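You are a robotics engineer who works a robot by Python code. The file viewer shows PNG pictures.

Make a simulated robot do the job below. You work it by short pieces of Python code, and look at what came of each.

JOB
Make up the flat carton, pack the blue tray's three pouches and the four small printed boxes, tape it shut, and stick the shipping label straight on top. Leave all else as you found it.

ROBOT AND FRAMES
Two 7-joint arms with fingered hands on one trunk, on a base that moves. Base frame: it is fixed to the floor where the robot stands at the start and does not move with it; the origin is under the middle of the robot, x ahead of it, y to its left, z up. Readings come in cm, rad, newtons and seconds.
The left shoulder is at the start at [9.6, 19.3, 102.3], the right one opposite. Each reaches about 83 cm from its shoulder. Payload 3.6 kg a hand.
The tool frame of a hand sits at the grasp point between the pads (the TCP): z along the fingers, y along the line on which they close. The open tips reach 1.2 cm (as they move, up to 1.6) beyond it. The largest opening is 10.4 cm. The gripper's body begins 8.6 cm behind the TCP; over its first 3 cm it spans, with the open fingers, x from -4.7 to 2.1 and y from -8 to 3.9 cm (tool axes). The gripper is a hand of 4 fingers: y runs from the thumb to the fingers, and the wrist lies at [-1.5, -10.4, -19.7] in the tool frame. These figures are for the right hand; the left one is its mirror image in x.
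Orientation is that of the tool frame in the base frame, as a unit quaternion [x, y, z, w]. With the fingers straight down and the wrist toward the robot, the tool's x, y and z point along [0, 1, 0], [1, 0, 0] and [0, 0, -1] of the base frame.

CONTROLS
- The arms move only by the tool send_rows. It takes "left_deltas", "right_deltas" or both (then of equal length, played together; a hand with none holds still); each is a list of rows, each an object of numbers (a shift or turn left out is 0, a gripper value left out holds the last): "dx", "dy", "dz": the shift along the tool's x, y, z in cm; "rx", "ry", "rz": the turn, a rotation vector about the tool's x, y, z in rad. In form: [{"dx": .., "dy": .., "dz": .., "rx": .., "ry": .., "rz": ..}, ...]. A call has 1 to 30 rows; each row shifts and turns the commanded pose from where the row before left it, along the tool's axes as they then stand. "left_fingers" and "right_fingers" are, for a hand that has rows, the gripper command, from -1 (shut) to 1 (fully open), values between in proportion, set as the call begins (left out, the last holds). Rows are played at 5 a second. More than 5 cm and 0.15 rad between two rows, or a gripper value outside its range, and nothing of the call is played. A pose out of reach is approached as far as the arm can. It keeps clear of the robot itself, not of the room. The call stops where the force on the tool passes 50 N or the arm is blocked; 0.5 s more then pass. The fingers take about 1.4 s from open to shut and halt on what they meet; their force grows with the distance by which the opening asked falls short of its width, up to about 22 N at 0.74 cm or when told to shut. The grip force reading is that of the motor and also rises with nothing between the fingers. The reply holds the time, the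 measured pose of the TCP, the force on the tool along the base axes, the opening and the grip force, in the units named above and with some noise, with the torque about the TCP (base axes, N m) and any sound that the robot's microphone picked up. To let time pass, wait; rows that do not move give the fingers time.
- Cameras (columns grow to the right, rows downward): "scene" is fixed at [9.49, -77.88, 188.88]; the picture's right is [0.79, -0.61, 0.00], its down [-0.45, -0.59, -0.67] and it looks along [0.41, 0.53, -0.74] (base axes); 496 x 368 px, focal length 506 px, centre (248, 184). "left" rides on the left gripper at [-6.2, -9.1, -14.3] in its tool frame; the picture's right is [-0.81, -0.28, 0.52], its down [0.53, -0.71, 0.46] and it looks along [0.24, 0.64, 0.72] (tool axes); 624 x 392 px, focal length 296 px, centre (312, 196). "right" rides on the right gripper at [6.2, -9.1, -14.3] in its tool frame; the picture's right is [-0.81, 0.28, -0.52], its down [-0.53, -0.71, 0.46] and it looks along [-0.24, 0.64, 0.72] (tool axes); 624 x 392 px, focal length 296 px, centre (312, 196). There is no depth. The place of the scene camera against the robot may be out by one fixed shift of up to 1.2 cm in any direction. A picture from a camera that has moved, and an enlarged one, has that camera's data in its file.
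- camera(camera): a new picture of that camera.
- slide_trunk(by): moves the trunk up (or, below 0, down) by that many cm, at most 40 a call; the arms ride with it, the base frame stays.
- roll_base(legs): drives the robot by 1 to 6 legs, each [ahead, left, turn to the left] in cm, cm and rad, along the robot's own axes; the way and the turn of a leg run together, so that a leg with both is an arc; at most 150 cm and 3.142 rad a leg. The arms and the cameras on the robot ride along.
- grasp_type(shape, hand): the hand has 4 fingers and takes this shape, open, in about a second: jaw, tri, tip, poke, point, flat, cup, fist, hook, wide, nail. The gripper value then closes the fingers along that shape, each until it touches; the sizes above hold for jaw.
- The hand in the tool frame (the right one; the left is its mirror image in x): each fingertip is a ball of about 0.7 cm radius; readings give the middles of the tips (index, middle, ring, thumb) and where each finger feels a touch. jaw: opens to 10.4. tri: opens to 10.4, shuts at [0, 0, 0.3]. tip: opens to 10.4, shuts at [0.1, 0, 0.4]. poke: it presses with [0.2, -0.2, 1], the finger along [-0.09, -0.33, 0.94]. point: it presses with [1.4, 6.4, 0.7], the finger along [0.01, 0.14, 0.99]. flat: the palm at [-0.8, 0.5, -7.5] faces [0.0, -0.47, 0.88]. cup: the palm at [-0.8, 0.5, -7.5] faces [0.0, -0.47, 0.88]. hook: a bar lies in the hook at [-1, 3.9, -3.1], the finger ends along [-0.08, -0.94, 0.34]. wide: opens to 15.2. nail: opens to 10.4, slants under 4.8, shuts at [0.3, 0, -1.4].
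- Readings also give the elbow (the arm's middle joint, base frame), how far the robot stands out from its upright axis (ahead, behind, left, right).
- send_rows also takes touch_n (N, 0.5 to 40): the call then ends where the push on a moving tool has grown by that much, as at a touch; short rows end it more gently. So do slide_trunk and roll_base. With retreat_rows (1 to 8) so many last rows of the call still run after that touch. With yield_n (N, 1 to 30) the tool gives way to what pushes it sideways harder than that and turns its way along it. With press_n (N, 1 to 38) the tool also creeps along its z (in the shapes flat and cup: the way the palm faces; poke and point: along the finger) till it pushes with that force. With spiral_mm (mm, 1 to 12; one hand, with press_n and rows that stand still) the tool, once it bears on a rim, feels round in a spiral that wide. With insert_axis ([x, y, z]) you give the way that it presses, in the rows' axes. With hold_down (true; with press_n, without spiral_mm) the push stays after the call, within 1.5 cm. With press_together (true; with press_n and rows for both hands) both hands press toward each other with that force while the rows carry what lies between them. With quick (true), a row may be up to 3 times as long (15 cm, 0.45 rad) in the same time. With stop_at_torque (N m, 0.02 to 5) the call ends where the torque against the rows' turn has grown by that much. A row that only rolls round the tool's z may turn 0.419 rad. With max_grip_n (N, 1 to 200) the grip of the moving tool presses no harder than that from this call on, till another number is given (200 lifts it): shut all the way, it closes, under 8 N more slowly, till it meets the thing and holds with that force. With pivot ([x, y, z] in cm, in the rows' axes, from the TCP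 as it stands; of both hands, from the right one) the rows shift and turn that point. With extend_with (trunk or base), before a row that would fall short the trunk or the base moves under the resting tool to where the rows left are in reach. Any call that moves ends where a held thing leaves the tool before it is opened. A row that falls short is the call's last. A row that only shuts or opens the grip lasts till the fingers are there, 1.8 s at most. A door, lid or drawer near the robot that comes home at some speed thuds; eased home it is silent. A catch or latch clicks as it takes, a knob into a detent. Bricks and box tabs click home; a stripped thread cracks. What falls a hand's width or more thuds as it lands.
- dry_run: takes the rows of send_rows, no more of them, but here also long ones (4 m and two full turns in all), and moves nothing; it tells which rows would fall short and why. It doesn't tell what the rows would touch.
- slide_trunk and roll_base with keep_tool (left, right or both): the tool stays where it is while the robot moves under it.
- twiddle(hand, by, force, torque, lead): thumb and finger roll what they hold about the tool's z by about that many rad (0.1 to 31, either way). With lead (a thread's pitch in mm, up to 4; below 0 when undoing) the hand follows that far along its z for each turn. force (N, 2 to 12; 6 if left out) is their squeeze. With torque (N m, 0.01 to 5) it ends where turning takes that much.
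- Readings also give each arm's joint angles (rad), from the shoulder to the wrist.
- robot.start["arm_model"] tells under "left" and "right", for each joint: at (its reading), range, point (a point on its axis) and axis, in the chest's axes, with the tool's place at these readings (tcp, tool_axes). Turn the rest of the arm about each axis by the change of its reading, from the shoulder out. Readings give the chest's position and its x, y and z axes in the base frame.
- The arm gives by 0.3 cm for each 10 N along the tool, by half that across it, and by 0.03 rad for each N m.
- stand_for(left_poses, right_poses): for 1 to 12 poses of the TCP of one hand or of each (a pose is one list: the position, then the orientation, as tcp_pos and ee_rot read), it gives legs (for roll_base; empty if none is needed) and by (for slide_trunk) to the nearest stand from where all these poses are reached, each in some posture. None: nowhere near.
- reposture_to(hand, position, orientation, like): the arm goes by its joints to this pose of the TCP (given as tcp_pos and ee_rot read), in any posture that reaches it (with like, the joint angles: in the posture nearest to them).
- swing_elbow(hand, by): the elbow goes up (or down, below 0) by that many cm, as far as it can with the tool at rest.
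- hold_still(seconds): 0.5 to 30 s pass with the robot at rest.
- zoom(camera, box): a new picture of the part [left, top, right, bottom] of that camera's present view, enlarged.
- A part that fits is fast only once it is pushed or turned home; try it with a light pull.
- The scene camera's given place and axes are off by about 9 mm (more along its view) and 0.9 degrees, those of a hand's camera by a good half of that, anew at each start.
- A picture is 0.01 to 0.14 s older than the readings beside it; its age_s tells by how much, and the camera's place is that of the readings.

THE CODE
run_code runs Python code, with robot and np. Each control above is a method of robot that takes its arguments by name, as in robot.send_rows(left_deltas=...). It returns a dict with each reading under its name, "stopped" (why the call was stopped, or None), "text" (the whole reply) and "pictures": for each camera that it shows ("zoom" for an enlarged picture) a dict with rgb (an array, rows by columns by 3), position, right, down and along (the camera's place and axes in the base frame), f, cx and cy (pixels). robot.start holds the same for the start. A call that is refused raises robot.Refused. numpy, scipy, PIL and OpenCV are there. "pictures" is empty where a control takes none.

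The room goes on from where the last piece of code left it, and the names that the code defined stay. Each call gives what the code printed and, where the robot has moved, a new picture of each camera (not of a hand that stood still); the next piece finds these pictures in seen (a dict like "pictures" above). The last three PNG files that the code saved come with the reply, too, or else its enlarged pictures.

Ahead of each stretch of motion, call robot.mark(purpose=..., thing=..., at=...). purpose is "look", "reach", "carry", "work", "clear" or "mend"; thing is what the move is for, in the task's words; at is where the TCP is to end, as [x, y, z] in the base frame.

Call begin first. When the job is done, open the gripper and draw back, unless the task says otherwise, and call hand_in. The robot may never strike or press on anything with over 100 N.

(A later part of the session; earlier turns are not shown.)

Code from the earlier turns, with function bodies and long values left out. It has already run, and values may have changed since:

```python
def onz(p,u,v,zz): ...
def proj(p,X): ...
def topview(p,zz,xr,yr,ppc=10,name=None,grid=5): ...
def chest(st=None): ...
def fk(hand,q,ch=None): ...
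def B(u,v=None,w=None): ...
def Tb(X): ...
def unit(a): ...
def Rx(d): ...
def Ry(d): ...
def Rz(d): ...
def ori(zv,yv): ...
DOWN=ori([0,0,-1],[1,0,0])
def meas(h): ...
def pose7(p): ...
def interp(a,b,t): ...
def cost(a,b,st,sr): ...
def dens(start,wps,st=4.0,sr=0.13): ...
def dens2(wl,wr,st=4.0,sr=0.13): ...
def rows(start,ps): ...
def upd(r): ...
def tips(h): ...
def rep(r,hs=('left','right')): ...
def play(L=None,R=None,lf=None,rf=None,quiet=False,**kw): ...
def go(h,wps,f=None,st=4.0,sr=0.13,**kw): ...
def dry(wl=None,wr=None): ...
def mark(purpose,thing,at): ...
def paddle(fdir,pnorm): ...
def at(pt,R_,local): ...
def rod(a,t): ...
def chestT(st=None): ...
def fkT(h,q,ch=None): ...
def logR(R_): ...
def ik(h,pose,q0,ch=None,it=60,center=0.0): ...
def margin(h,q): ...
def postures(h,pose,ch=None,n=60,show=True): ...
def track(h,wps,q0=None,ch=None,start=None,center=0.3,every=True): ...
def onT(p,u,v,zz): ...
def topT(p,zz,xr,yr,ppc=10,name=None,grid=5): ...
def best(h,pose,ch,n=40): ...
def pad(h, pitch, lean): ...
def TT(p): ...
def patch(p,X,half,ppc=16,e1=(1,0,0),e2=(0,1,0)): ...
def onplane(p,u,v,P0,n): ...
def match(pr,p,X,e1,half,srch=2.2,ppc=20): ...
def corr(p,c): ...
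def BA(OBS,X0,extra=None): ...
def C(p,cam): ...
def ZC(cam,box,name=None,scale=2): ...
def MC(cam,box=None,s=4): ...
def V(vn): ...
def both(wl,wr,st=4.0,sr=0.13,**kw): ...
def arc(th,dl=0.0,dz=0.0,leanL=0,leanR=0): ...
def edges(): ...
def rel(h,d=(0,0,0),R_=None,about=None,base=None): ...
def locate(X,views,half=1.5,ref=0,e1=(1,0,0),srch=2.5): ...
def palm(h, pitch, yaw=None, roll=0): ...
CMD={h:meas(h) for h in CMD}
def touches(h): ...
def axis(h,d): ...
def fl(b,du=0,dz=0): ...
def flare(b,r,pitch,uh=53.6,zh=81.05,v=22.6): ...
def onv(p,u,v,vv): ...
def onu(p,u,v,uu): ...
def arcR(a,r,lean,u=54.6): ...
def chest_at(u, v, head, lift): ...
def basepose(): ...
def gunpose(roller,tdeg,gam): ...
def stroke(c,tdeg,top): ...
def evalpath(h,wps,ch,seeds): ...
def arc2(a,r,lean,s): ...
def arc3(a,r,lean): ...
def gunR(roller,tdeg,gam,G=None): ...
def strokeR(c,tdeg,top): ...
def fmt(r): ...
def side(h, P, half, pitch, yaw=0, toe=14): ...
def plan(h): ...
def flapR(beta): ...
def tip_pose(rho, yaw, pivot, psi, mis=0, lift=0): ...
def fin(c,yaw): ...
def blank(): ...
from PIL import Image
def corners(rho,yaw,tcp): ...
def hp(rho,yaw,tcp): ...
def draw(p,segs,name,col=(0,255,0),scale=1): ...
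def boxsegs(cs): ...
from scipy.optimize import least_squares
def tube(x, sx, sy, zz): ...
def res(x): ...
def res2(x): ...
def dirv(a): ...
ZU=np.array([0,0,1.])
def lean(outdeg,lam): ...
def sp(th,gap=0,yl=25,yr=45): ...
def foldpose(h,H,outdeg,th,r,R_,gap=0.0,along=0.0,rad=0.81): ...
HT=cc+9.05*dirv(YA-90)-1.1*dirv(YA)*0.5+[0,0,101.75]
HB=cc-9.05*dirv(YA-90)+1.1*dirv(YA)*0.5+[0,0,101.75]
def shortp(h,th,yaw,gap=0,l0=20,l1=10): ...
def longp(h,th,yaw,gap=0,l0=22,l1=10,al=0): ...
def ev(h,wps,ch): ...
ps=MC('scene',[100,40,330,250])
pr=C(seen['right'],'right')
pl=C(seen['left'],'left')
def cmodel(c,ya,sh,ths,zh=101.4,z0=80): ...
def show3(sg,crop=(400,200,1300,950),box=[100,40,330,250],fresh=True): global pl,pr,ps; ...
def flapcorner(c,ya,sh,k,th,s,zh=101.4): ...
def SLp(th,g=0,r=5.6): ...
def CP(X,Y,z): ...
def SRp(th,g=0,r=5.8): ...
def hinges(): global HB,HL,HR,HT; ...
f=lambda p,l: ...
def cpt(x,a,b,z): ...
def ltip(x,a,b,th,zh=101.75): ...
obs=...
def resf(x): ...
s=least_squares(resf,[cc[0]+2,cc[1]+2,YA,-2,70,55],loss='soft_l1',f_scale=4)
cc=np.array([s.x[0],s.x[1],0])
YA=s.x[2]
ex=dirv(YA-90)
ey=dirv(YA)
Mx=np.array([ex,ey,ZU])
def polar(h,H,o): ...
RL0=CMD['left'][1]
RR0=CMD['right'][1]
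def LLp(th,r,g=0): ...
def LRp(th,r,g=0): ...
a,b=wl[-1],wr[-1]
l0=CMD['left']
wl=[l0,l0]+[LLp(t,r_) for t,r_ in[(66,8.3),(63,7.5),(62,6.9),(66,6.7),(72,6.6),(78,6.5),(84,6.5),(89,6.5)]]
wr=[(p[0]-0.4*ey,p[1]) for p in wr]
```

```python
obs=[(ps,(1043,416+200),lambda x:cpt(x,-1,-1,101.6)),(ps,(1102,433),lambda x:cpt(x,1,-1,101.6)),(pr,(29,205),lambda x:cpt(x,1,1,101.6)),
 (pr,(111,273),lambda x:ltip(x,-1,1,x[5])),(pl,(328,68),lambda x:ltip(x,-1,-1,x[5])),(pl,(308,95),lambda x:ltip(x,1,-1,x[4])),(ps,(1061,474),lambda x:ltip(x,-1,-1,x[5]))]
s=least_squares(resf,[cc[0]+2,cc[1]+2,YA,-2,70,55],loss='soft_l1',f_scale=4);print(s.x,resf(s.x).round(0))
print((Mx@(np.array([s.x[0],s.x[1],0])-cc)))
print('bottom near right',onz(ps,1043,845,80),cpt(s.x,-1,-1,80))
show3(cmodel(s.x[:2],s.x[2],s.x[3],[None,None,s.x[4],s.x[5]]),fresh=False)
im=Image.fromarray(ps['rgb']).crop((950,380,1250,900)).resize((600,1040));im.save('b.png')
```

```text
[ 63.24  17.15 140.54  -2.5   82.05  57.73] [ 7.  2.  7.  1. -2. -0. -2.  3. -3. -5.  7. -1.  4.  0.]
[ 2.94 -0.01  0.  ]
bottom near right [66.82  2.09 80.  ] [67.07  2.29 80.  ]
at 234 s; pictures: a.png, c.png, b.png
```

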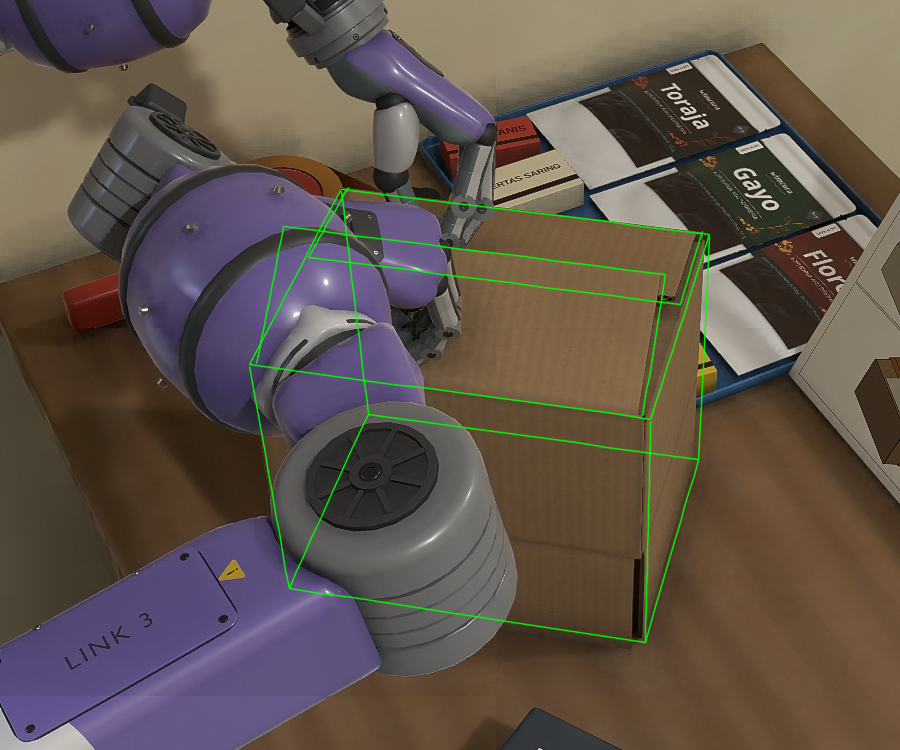

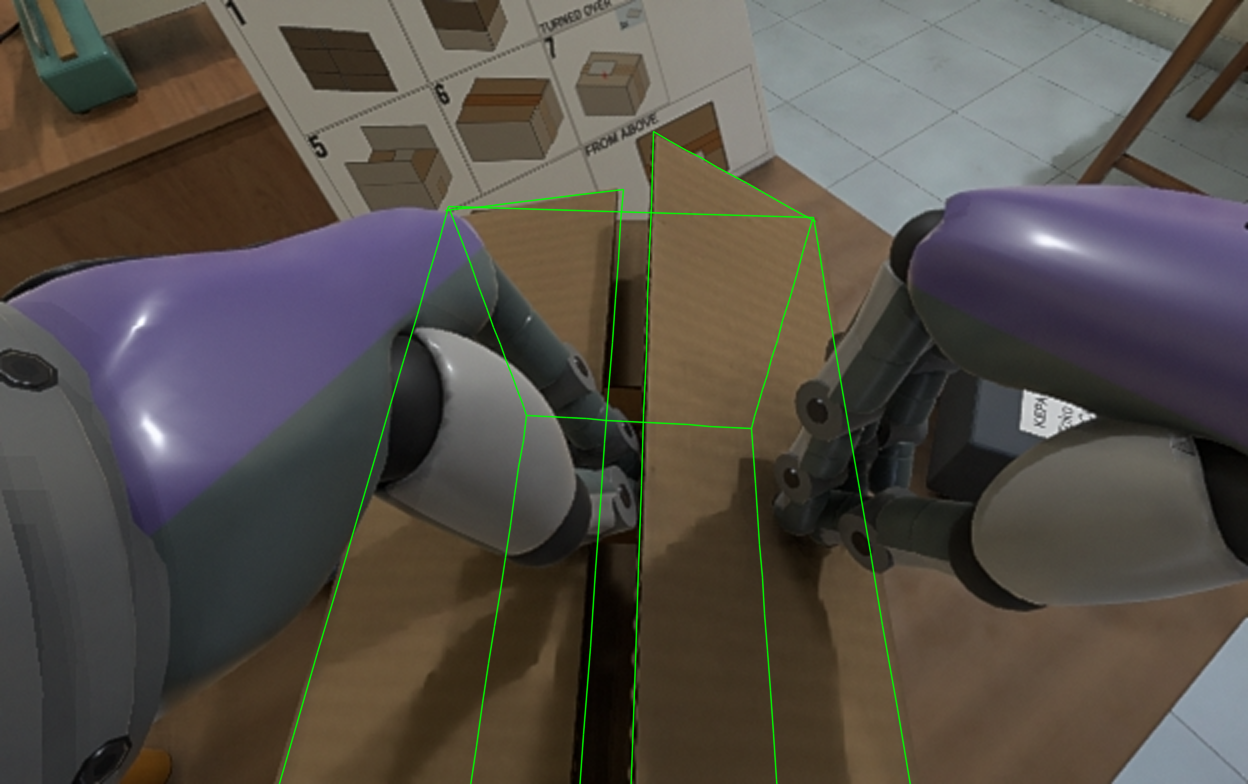

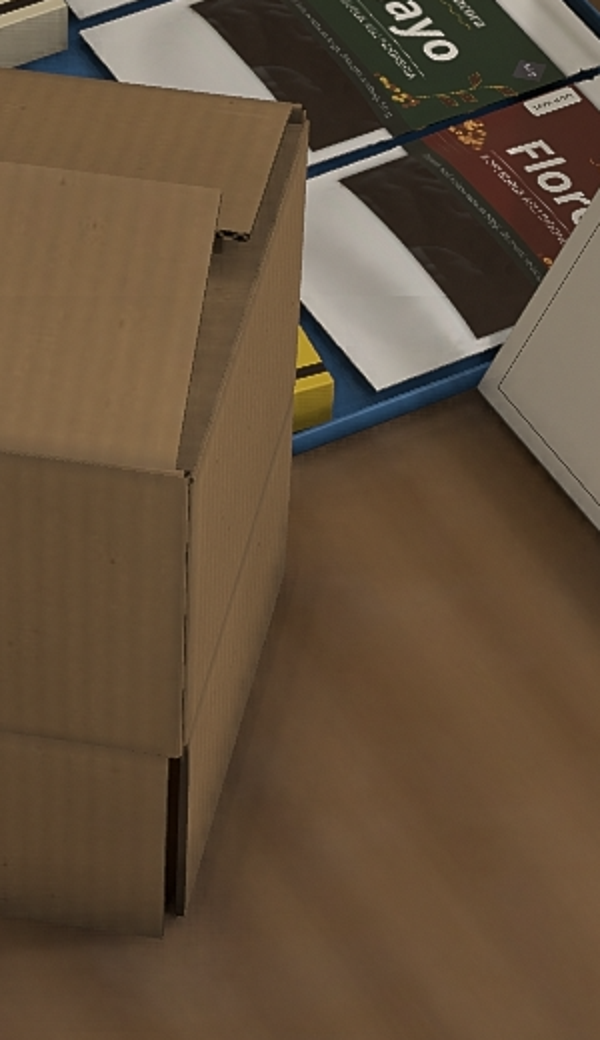

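```python
cc=np.array([s.x[0],s.x[1],0])-0.1*ey;YA=140.3;ex=dirv(YA-90);ey=dirv(YA);Mx=np.array([ex,ey,ZU]);hinges()
for h in('left','right'):CMD[h]=meas(h)
l0=CMD['left'];mark('mend','carton',l0[0]-6*ex)
def LRp(th,r,g=0): return foldpose('right',HB,YA+90,th,r,RR0,g,-3.0)
def LLp(th,r,g=0): return foldpose('left',HT,YA-90,th,r,RL0,g,3.0)
ds=[0,0.3,1.2,2.4,3.6,4.8,5.7,6.0]
wl=[(l0[0]-d*ex-0.3*min(d,1)*ZU,l0[1]) for d in ds]
wr=[(LRp(t,r_)[0]-d*ex,RR0) for (t,r_),d in zip([(48,4.0),(36,4.6),(26,5.4),(18,6.0),(13,6.4),(12,6.5),(12,6.5),(12,6.5)],ds)]
print([(Mx@(p[0]-CMD['right'][0])).round(1).tolist() for p in wr])
r=dry(wl,wr)
r=play(wl,wr)
show3(cmodel(cc-6*ex,YA,-2,[None,None,84,24]))
```

```text
[[-0.0, -0.2, 1.1], [-1.0, -0.2, 2.1], [-2.6, -0.2, 3.0], [-4.5, -0.2, 3.6], [-6.2, -0.2, 4.0], [-7.5, -0.2, 4.1], [-8.4, -0.2, 4.1], [-8.7, -0.2, 4.1]]
every row is in reach
left fingertips at the last pose, as now bent (base frame): [[58.1, 4.0, 104.3], [58.3, 5.2, 103.7], [59.1, 6.8, 103.4], [57.8, 4.8, 104.5]]
right fingertips at the last pose, as now bent (base frame): [[51.8, -0.4, 108.7], [51.0, -1.8, 108.1], [50.5, -3.4, 108.1], [51.0, -0.9, 108.6]]
t 236.2 stopped: None
  left p [ 56.35  14.32 104.83] err [ 0.11 -0.05  0.02] 0.4deg F [1.13 1.71 3.8 ] M [ 0.06 -0.03  0.03] gap 0.01 grip 14.8 
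      q [ 1.98  0.65 -1.26  1.49  1.71 -1.23  0.49] elbow [ 29.2   41.34 116.16]
  right p [ 50.85   7.65 108.89] err [ 0.07 -0.   -0.11] 1.0deg F [0.97 0.87 0.3 ] M [ 0.01 -0.03  0.02] gap 0.01 grip 15.3 
      q [ 2.32  0.45 -1.52  2.1   1.09 -1.77  2.13] elbow [ 41.71 -23.52 125.  ]
  > left_touch: [-, -, [3.1, -0.15, 0.54], -]
  > left joints allow a turn about the tool's z of: [1.396, -2.094]
  > right joints allow a turn about the tool's z of: [1.047, -4.712]
at 236 s; pictures: scene, right, left, a.png, b.png, c.png
```

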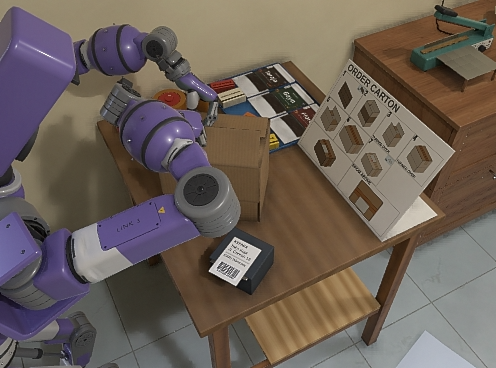

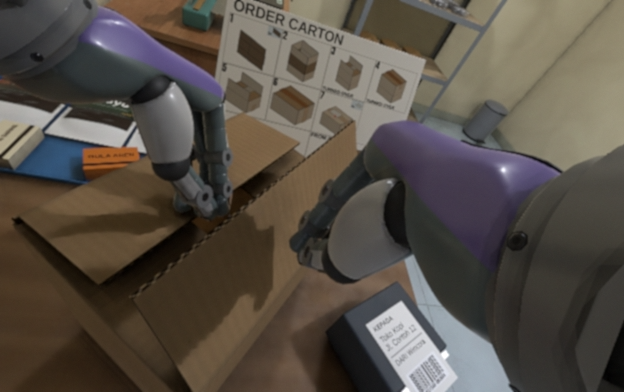

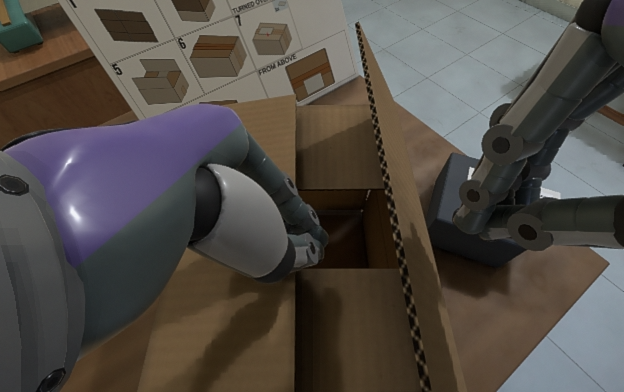

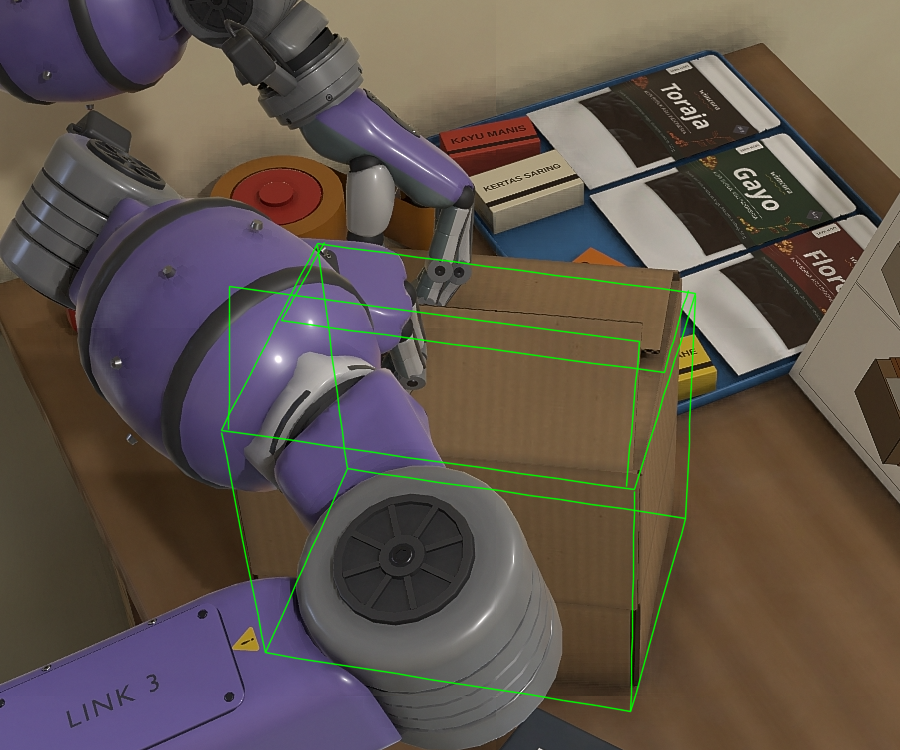

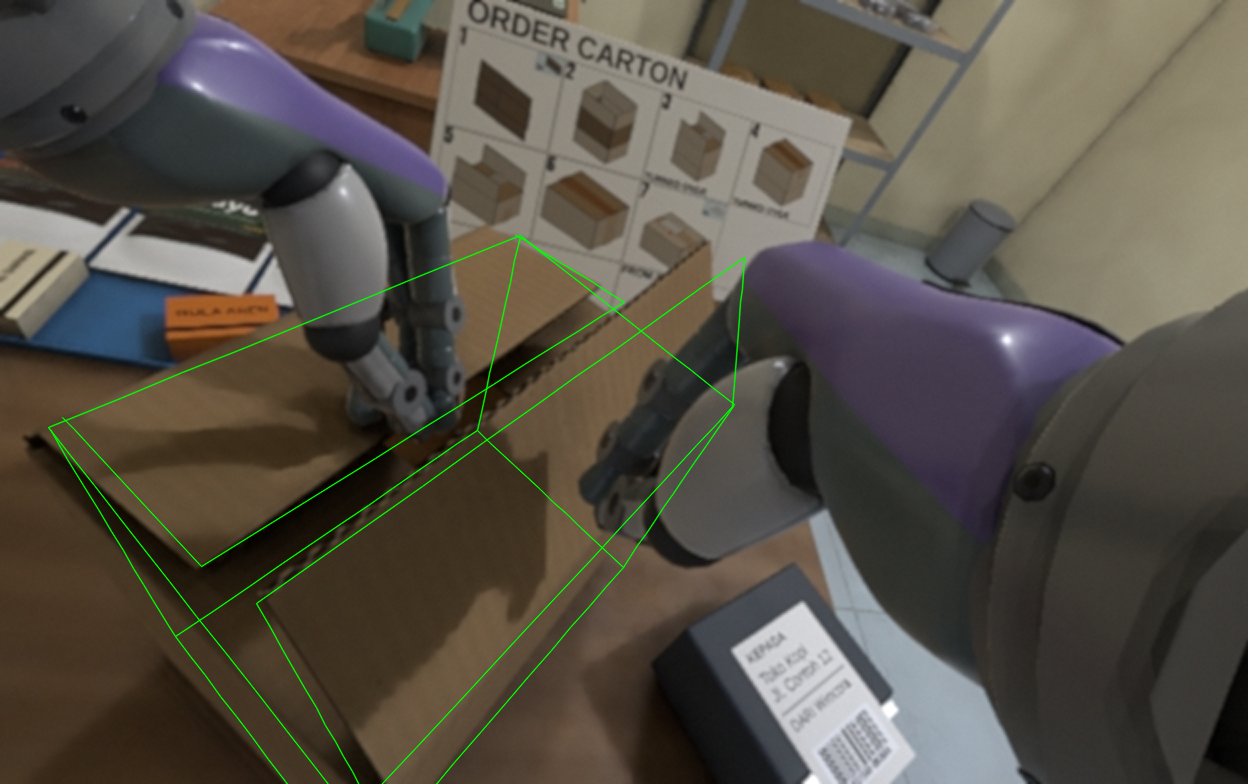

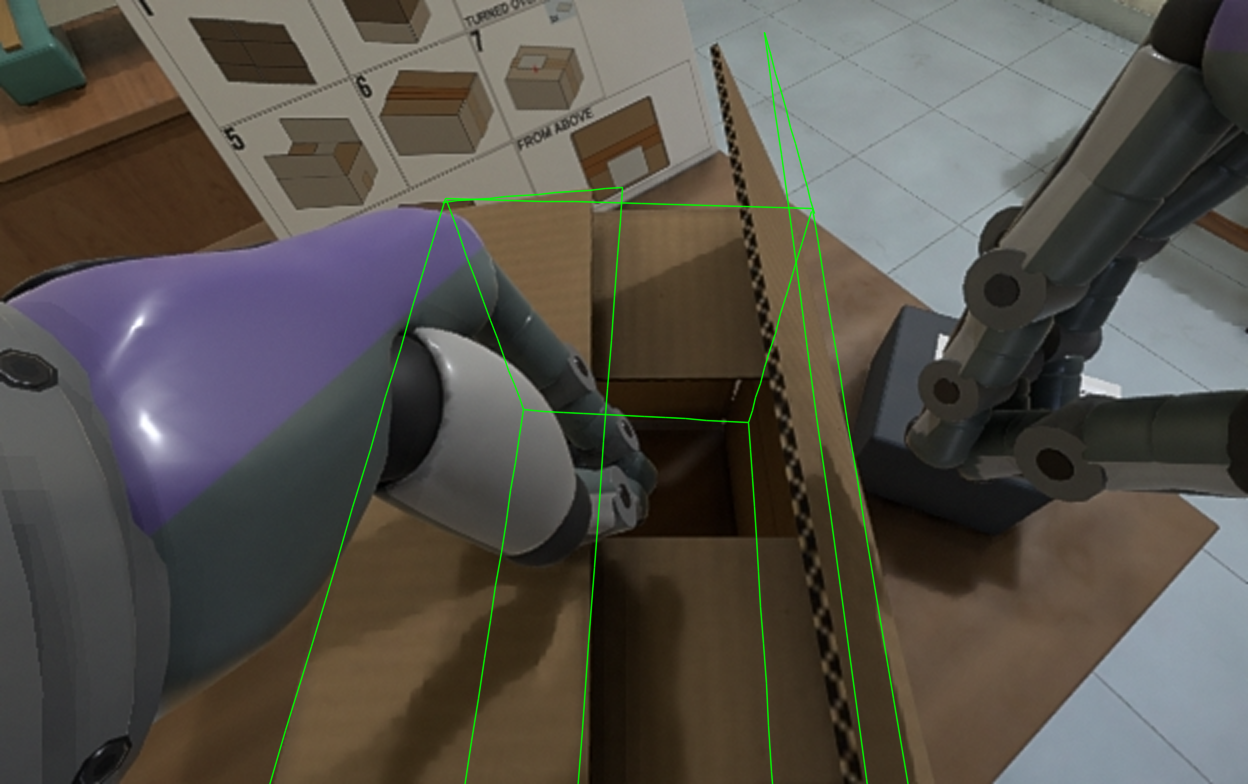

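```python
obs=[(ps,(1038,672),lambda x:cpt(x,-1,-1,101.6)),(ps,(1081,472),lambda x:cpt(x,1,-1,101.6)),(pr,(13,220),lambda x:cpt(x,1,1,101.6)),(pr,(100,283),lambda x:ltip(x,1,1,x[4])),
 (pr,(133,297),lambda x:ltip(x,-1,1,x[5])),(pl,(358,23),lambda x:ltip(x,-1,-1,x[5])),(pl,(295,96),lambda x:ltip(x,1,-1,x[4])),(ps,(1042,523),lambda x:ltip(x,-1,-1,x[5])),(pr,(355,121),lambda x:ltip(x,-1,-1,x[5]))]
s=least_squares(resf,[60,13,YA,-2,80,30],loss='soft_l1',f_scale=4);print(s.x,resf(s.x).round(0))
def setc(c,ya):
    global cc,YA,ex,ey,Mx
    cc=np.array([c[0],c[1],0.]);YA=ya;ex=dirv(YA-90);ey=dirv(YA);Mx=np.array([ex,ey,ZU]);hinges()
setc(s.x[:2],s.x[2])
print(polar('left',HT,YA-90));print(polar('right',HB,YA+90))
RL1=lean(YA-90,10)@Rz(-18)@DOWN
def LLp(th,r,g=0): return foldpose('left',HT,YA-90,th,r,RL1,g,2.0)
l0=CMD['left']
wl=[(l0[0]+3.2*ZU+0.6*ex,l0[1]),LLp(50,6.6,0.8),LLp(60,6.0),LLp(72,5.6),LLp(82,5.4),LLp(90,5.3),LLp(90,5.3,-0.8)]
print([(Mx@(p[0]-cc)).round(1).tolist() for p in wl]);print(f(wl[-1],[-6.2,-9.1,-14.3]),f(LRp(90,6),[6.2,-9.1,-14.3]),f(wl[-1],[1.5,-10.4,-19.7]))
```

```text
[ 59.75  13.08 144.15  -2.14  83.61  26.28] [  7.   0.   6.   4.  -0.   0.  -1.   6.  -5.   2.  -3. -11.   0.  -4.   5.  -0.   6.  -3.]
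[(75.0, 10.8, 2.9), (77.0, 9.6, 3.6), (76.0, 7.9, 4.2), (74.0, 10.5, 3.7)]
[(2.0, 7.0, 3.9), (-12.0, 6.6, 3.5), (-24.0, 7.1, 2.8), (-6.0, 7.0, 4.1)]
[[-0.4, 3.6, 108.0], [4.7, 2.1, 108.2], [3.7, 2.1, 106.3], [3.3, 2.1, 105.0], [3.0, 2.1, 103.9], [2.9, 2.1, 103.2], [2.9, 2.1, 102.4]]
[ -3.1   8.8 118. ] [ -3.7  14.3 117.7] [  4.6  12.4 122.1]
at 236 s; pictures: none, as the robot has not moved
```

```python
RL1=lean(YA-90,22)@Rz(-18)@DOWN
def LLp(th,r,g=0): return foldpose('left',HT,YA-90,th,r,RL1,g,1.5)
wl=[(l0[0]+3.2*ZU+0.6*ex,l0[1]),LLp(50,6.6,0.8),LLp(60,6.2),LLp(72,5.8),LLp(82,5.6)]
mark('work','long flaps of the carton',LLp(90,5.5)[0])
r=go('left',wl,st=2.5)
r=go('left',[LLp(90,5.5,-1.2)],st=0.5,touch_n=9)
print(polar('left',HT,YA-90))
show3(cmodel(cc,YA,-2,[None,None,90,26]))
```

```text
t 238.2 stopped: None
  left p [ 60.42  16.36 104.17] err [ 0.23 -0.03  0.04] 0.6deg F [-0.37  1.56  3.6 ] M [ 0.1   0.02 -0.01] gap 0.01 grip 15.1 
      q [ 2.01  0.59 -1.29  1.35  1.65 -1.22  0.37] elbow [ 30.19  39.93 116.59]
  > left_touch: [-, -, [3.18, -0.2, 0.58], -]
  > left joints allow a turn about the tool's z of: [1.047, -1.92]
t 239.7 stopped: stopped in row 4 (left hand): the force on the tool changed by as much as was asked; the commanded pose now lies on the row's line, as far along as the tool got
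  left p [ 60.37  16.33 103.44] err [0.24 0.01 1.03] 0.6deg F [ 0.84 -0.77  2.9 ] M [ 0.1  -0.   -0.03] gap 0.01 grip 14.9 
      q [ 2.    0.59 -1.28  1.35  1.64 -1.21  0.37] elbow [ 30.4   39.89 116.17]
  > left_touch: [-, -, [3.08, -0.33, 0.45], -]
  > left joints allow a turn about the tool's z of: [1.047, -1.92]
  > stopped in row 4 (left hand): the force on the tool changed by as much as was asked; the commanded pose now lies on the row's line, as far along as the tool got
[(78.0, 6.5, 0.8), (79.0, 5.2, 1.6), (75.0, 3.7, 2.3), (75.0, 6.3, 1.6)]
at 240 s; pictures: scene, left, a.png, b.png, c.png
```

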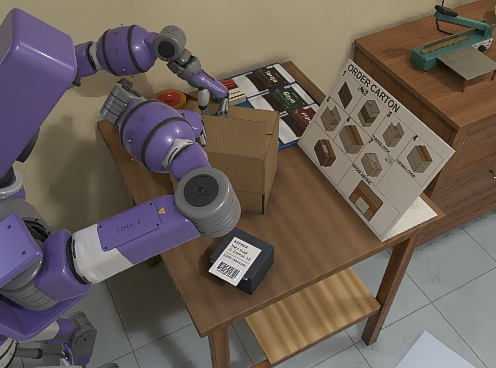

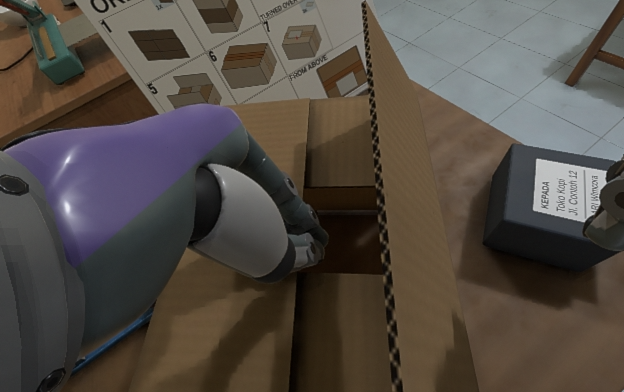

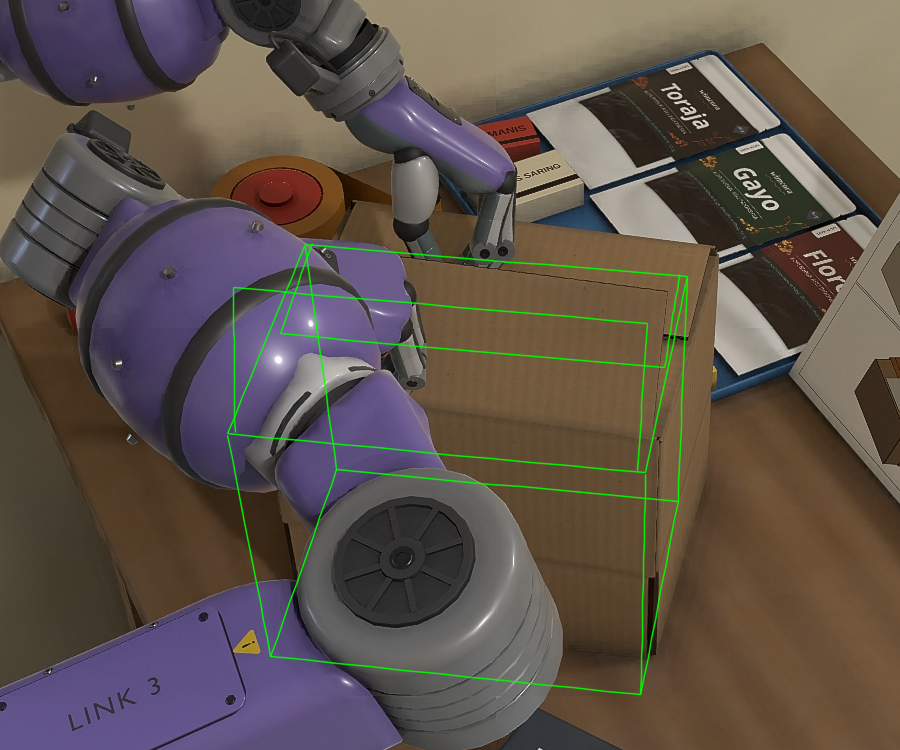

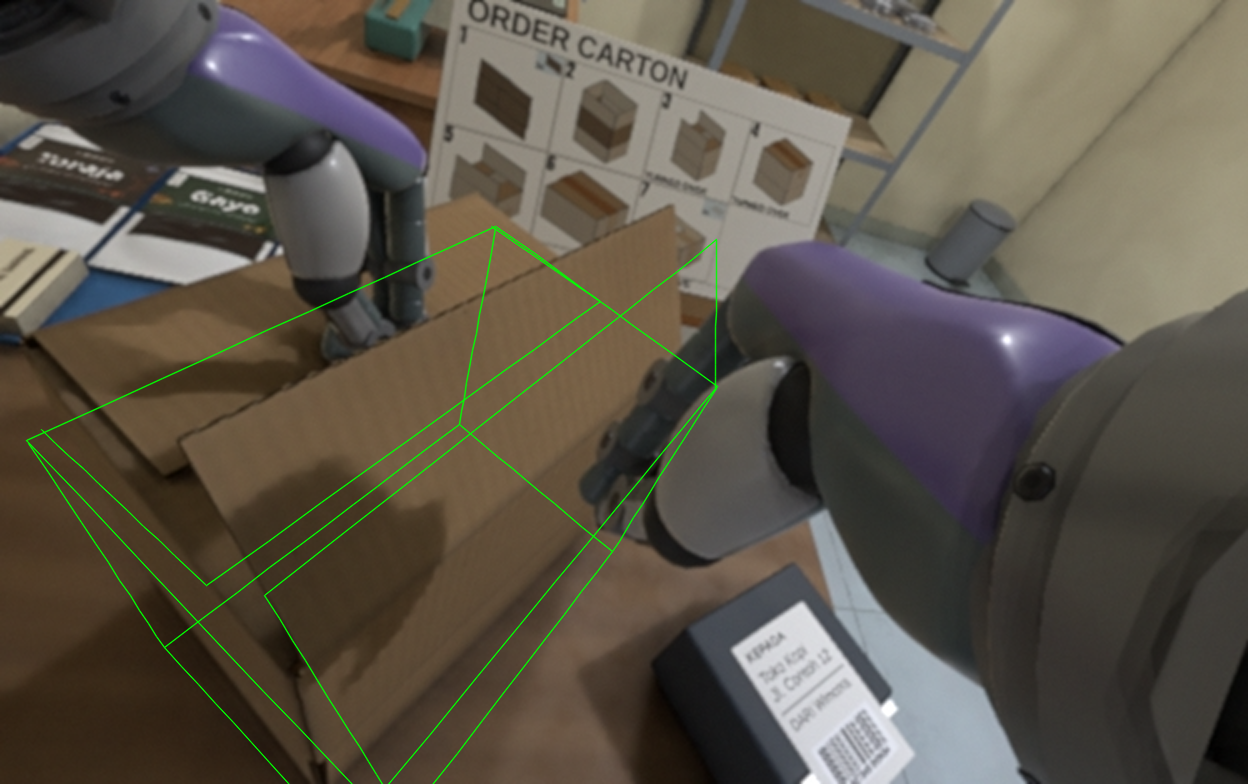

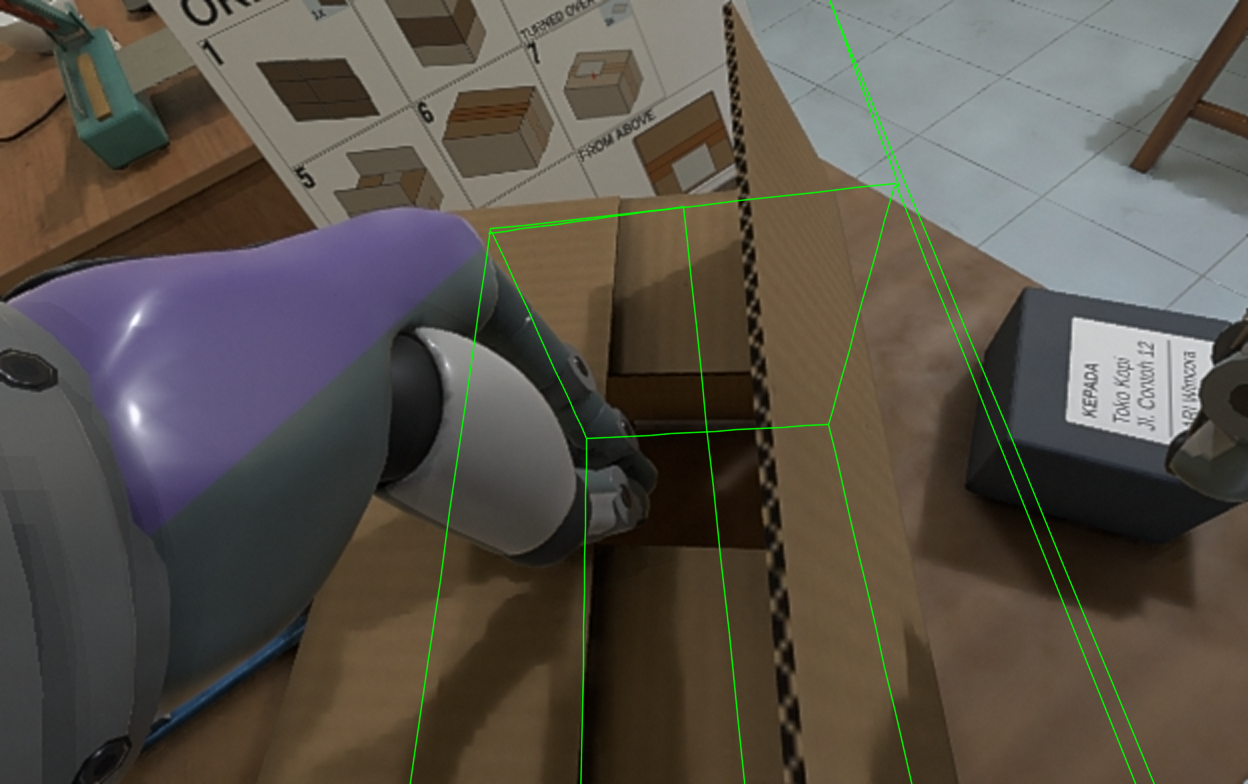

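```python
obs=[(ps,(1059,638),lambda x:cpt(x,-1,-1,101.6)),(ps,(1116,447),lambda x:cpt(x,1,-1,101.6)),(pr,(15,168),lambda x:cpt(x,1,1,101.6)),(pr,(83,238),lambda x:ltip(x,1,1,x[4])),
 (pr,(90,219),lambda x:ltip(x,-1,1,x[5])),(pl,(365,1),lambda x:ltip(x,-1,-1,x[5])),(pl,(309,99),lambda x:ltip(x,1,-1,x[4])),(ps,(1067,491),lambda x:ltip(x,-1,-1,x[5])),(pr,(337,103),lambda x:ltip(x,-1,-1,x[5])),(pr,(149,335),lambda x:cpt(x,-1,1,101.6))]
s=least_squares(resf,[63,16,YA,-2,88,30],loss='soft_l1',f_scale=4);print(s.x,resf(s.x).round(0))
setc(s.x[:2],s.x[2]);print(polar('left',HT,YA-90));print('tray corner X',(np.array([76,20,0])-cc)@ex)
S0=V('S0') if 'S0' in dir() else V('S')
a_=topview(ps,82,(70,112),(15,62),14);b_=topview(V('S'),82,(70,112),(15,62),14)
Image.fromarray(np.hstack([a_,b_])).save('a.png')
```

```text
[ 63.26  15.21 139.94  -2.1   91.49  26.67] [ 6.  1.  8.  4. -6.  4.  2.  1. -1. -1. -4. -8.  2. -2.  6.  0.  4. -3. -9.  3.]
[(82.0, 10.4, 2.3), (84.0, 9.2, 3.2), (83.0, 7.7, 4.0), (81.0, 10.2, 3.2)]
tray corner X 11.864759991906336
at 240 s; pictures: a.png
```

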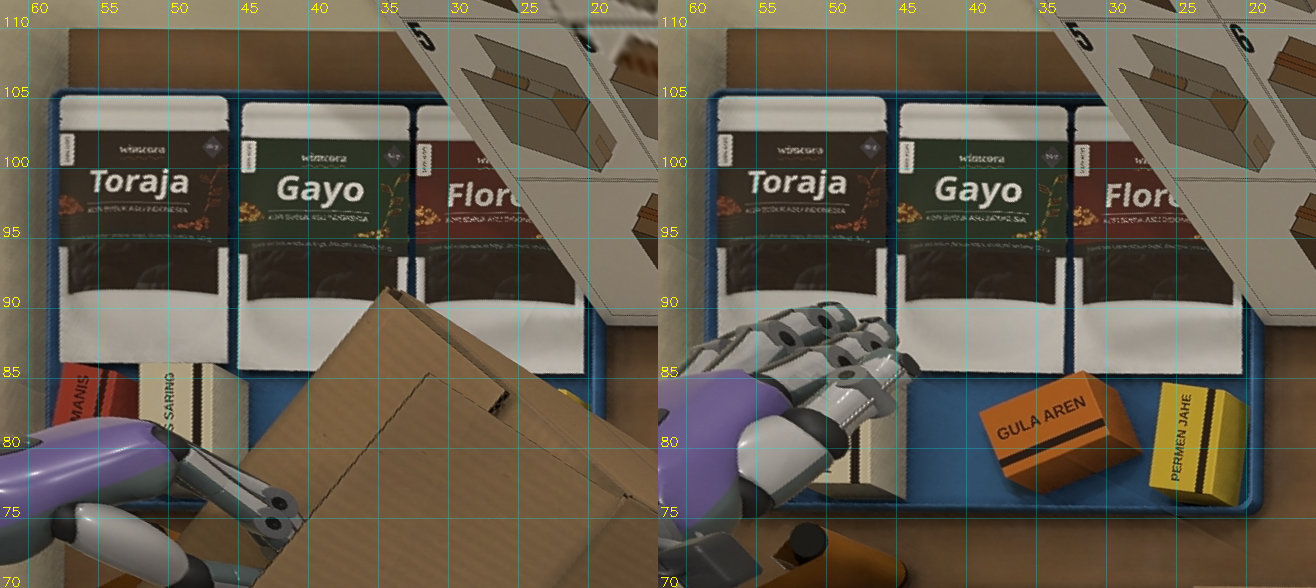

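```python
CMD['left']=meas('left');l0=CMD['left'];d=-4.6*ex+1.9*ey
mark('mend','carton',l0[0]+d)
r=go('left',[(l0[0]+d,l0[1]),(l0[0]+d+2.5*ZU+0.3*ex,l0[1]),(l0[0]+d+7.5*ZU+0.6*ex,l0[1])],st=1.6)
show3(cmodel(cc+d,YA,-2,[None,None,58,26]))
```

```text
t 242.2 stopped: None
  left p [ 56.4   14.27 110.41] err [ 0.06 -0.22 -0.53] 0.6deg F [ 0.33 -0.15 -0.3 ] M [-0.01 -0.01  0.01] gap 0.01 grip 14.3 
      q [ 2.12  0.64 -1.24  1.52  1.68 -1.31  0.54] elbow [ 29.62  40.86 118.91]
  > left joints allow a turn about the tool's z of: [1.396, -2.094]
at 242 s; pictures: scene, left, a.png, b.png, c.png
```

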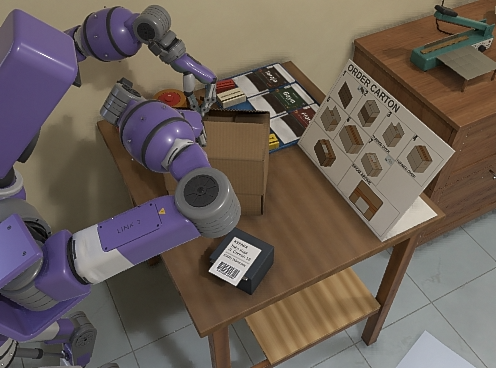

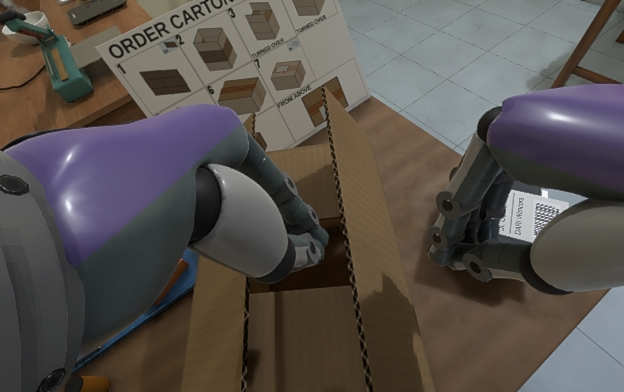

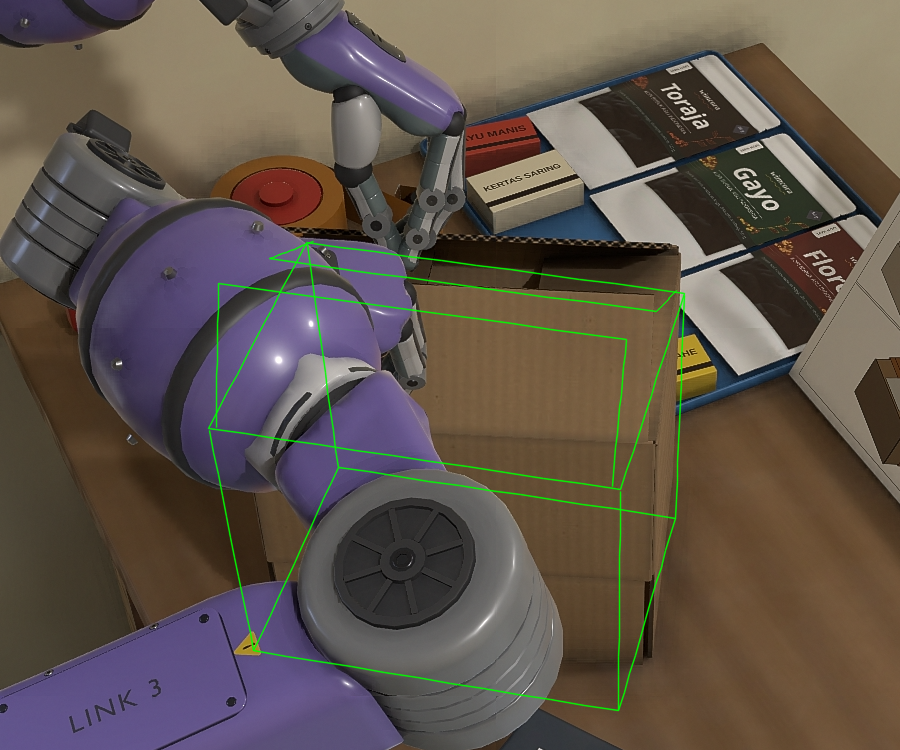

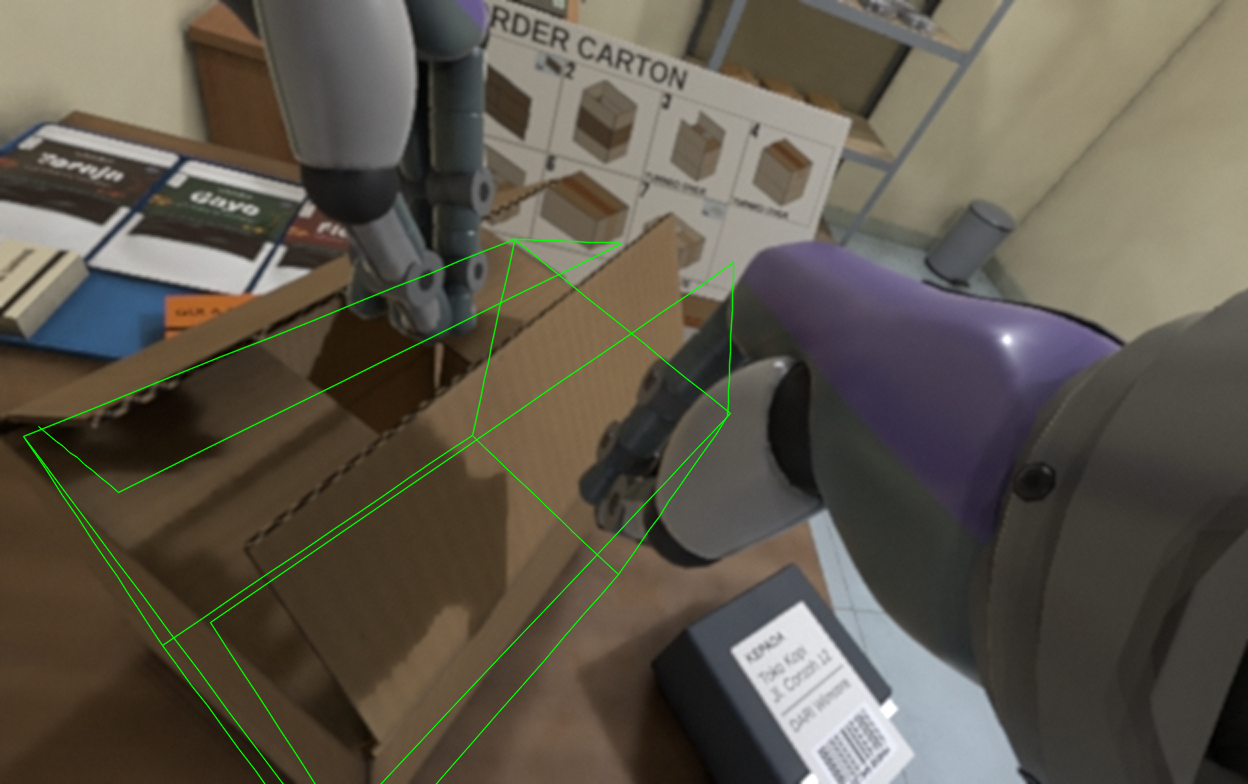

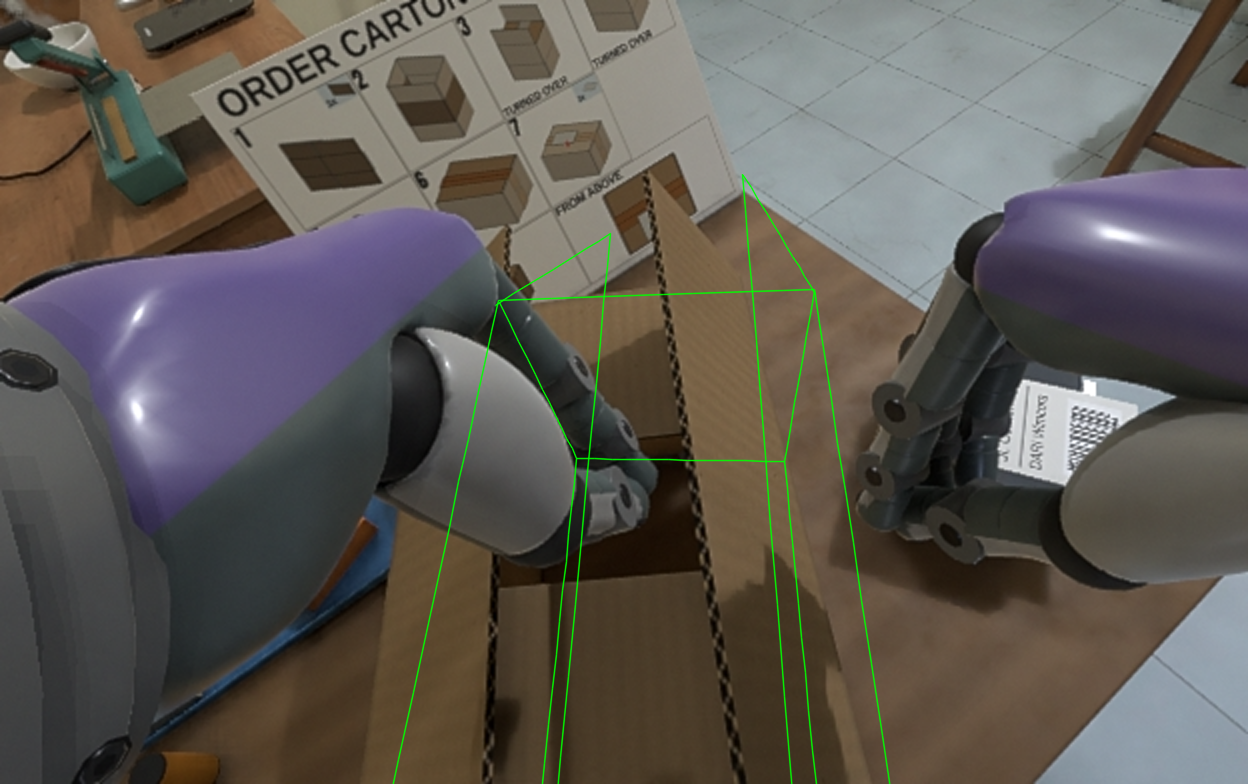

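```python
obs=[(ps,(1058,643),lambda x:cpt(x,-1,-1,101.6)),(pr,(3,209),lambda x:cpt(x,1,1,101.6)),(pr,(47,211),lambda x:ltip(x,1,1,x[4])),(ps,(1080,445),lambda x:ltip(x,1,-1,x[4])),
 (pr,(124,274),lambda x:ltip(x,-1,1,x[5])),(pl,(323,87),lambda x:ltip(x,-1,-1,x[5])),(pl,(254,114),lambda x:ltip(x,1,-1,x[4])),(ps,(1055,494),lambda x:ltip(x,-1,-1,x[5])),(pr,(336,107),lambda x:ltip(x,-1,-1,x[5])),(pr,(186,377),lambda x:cpt(x,-1,1,101.6)),(ps,(1052,857),lambda x:cpt(x,-1,-1,80))]
s=least_squares(resf,[61,14,148,-2,45,30],loss='soft_l1',f_scale=4);print(s.x,resf(s.x).round(0))
show3(cmodel(s.x[:2],s.x[2],s.x[3],[None,None,s.x[4],s.x[5]]),fresh=False)
```

```text
[ 61.02  14.38 147.68  -2.46  49.41  27.62] [ 4. -0. -5.  9.  4. -2. -3.  1. -1. -0. -4. -6.  0. -9.  5. -0.  3. -3. -5.  5.  3.  8.]
at 242 s; pictures: a.png, b.png, c.png
```

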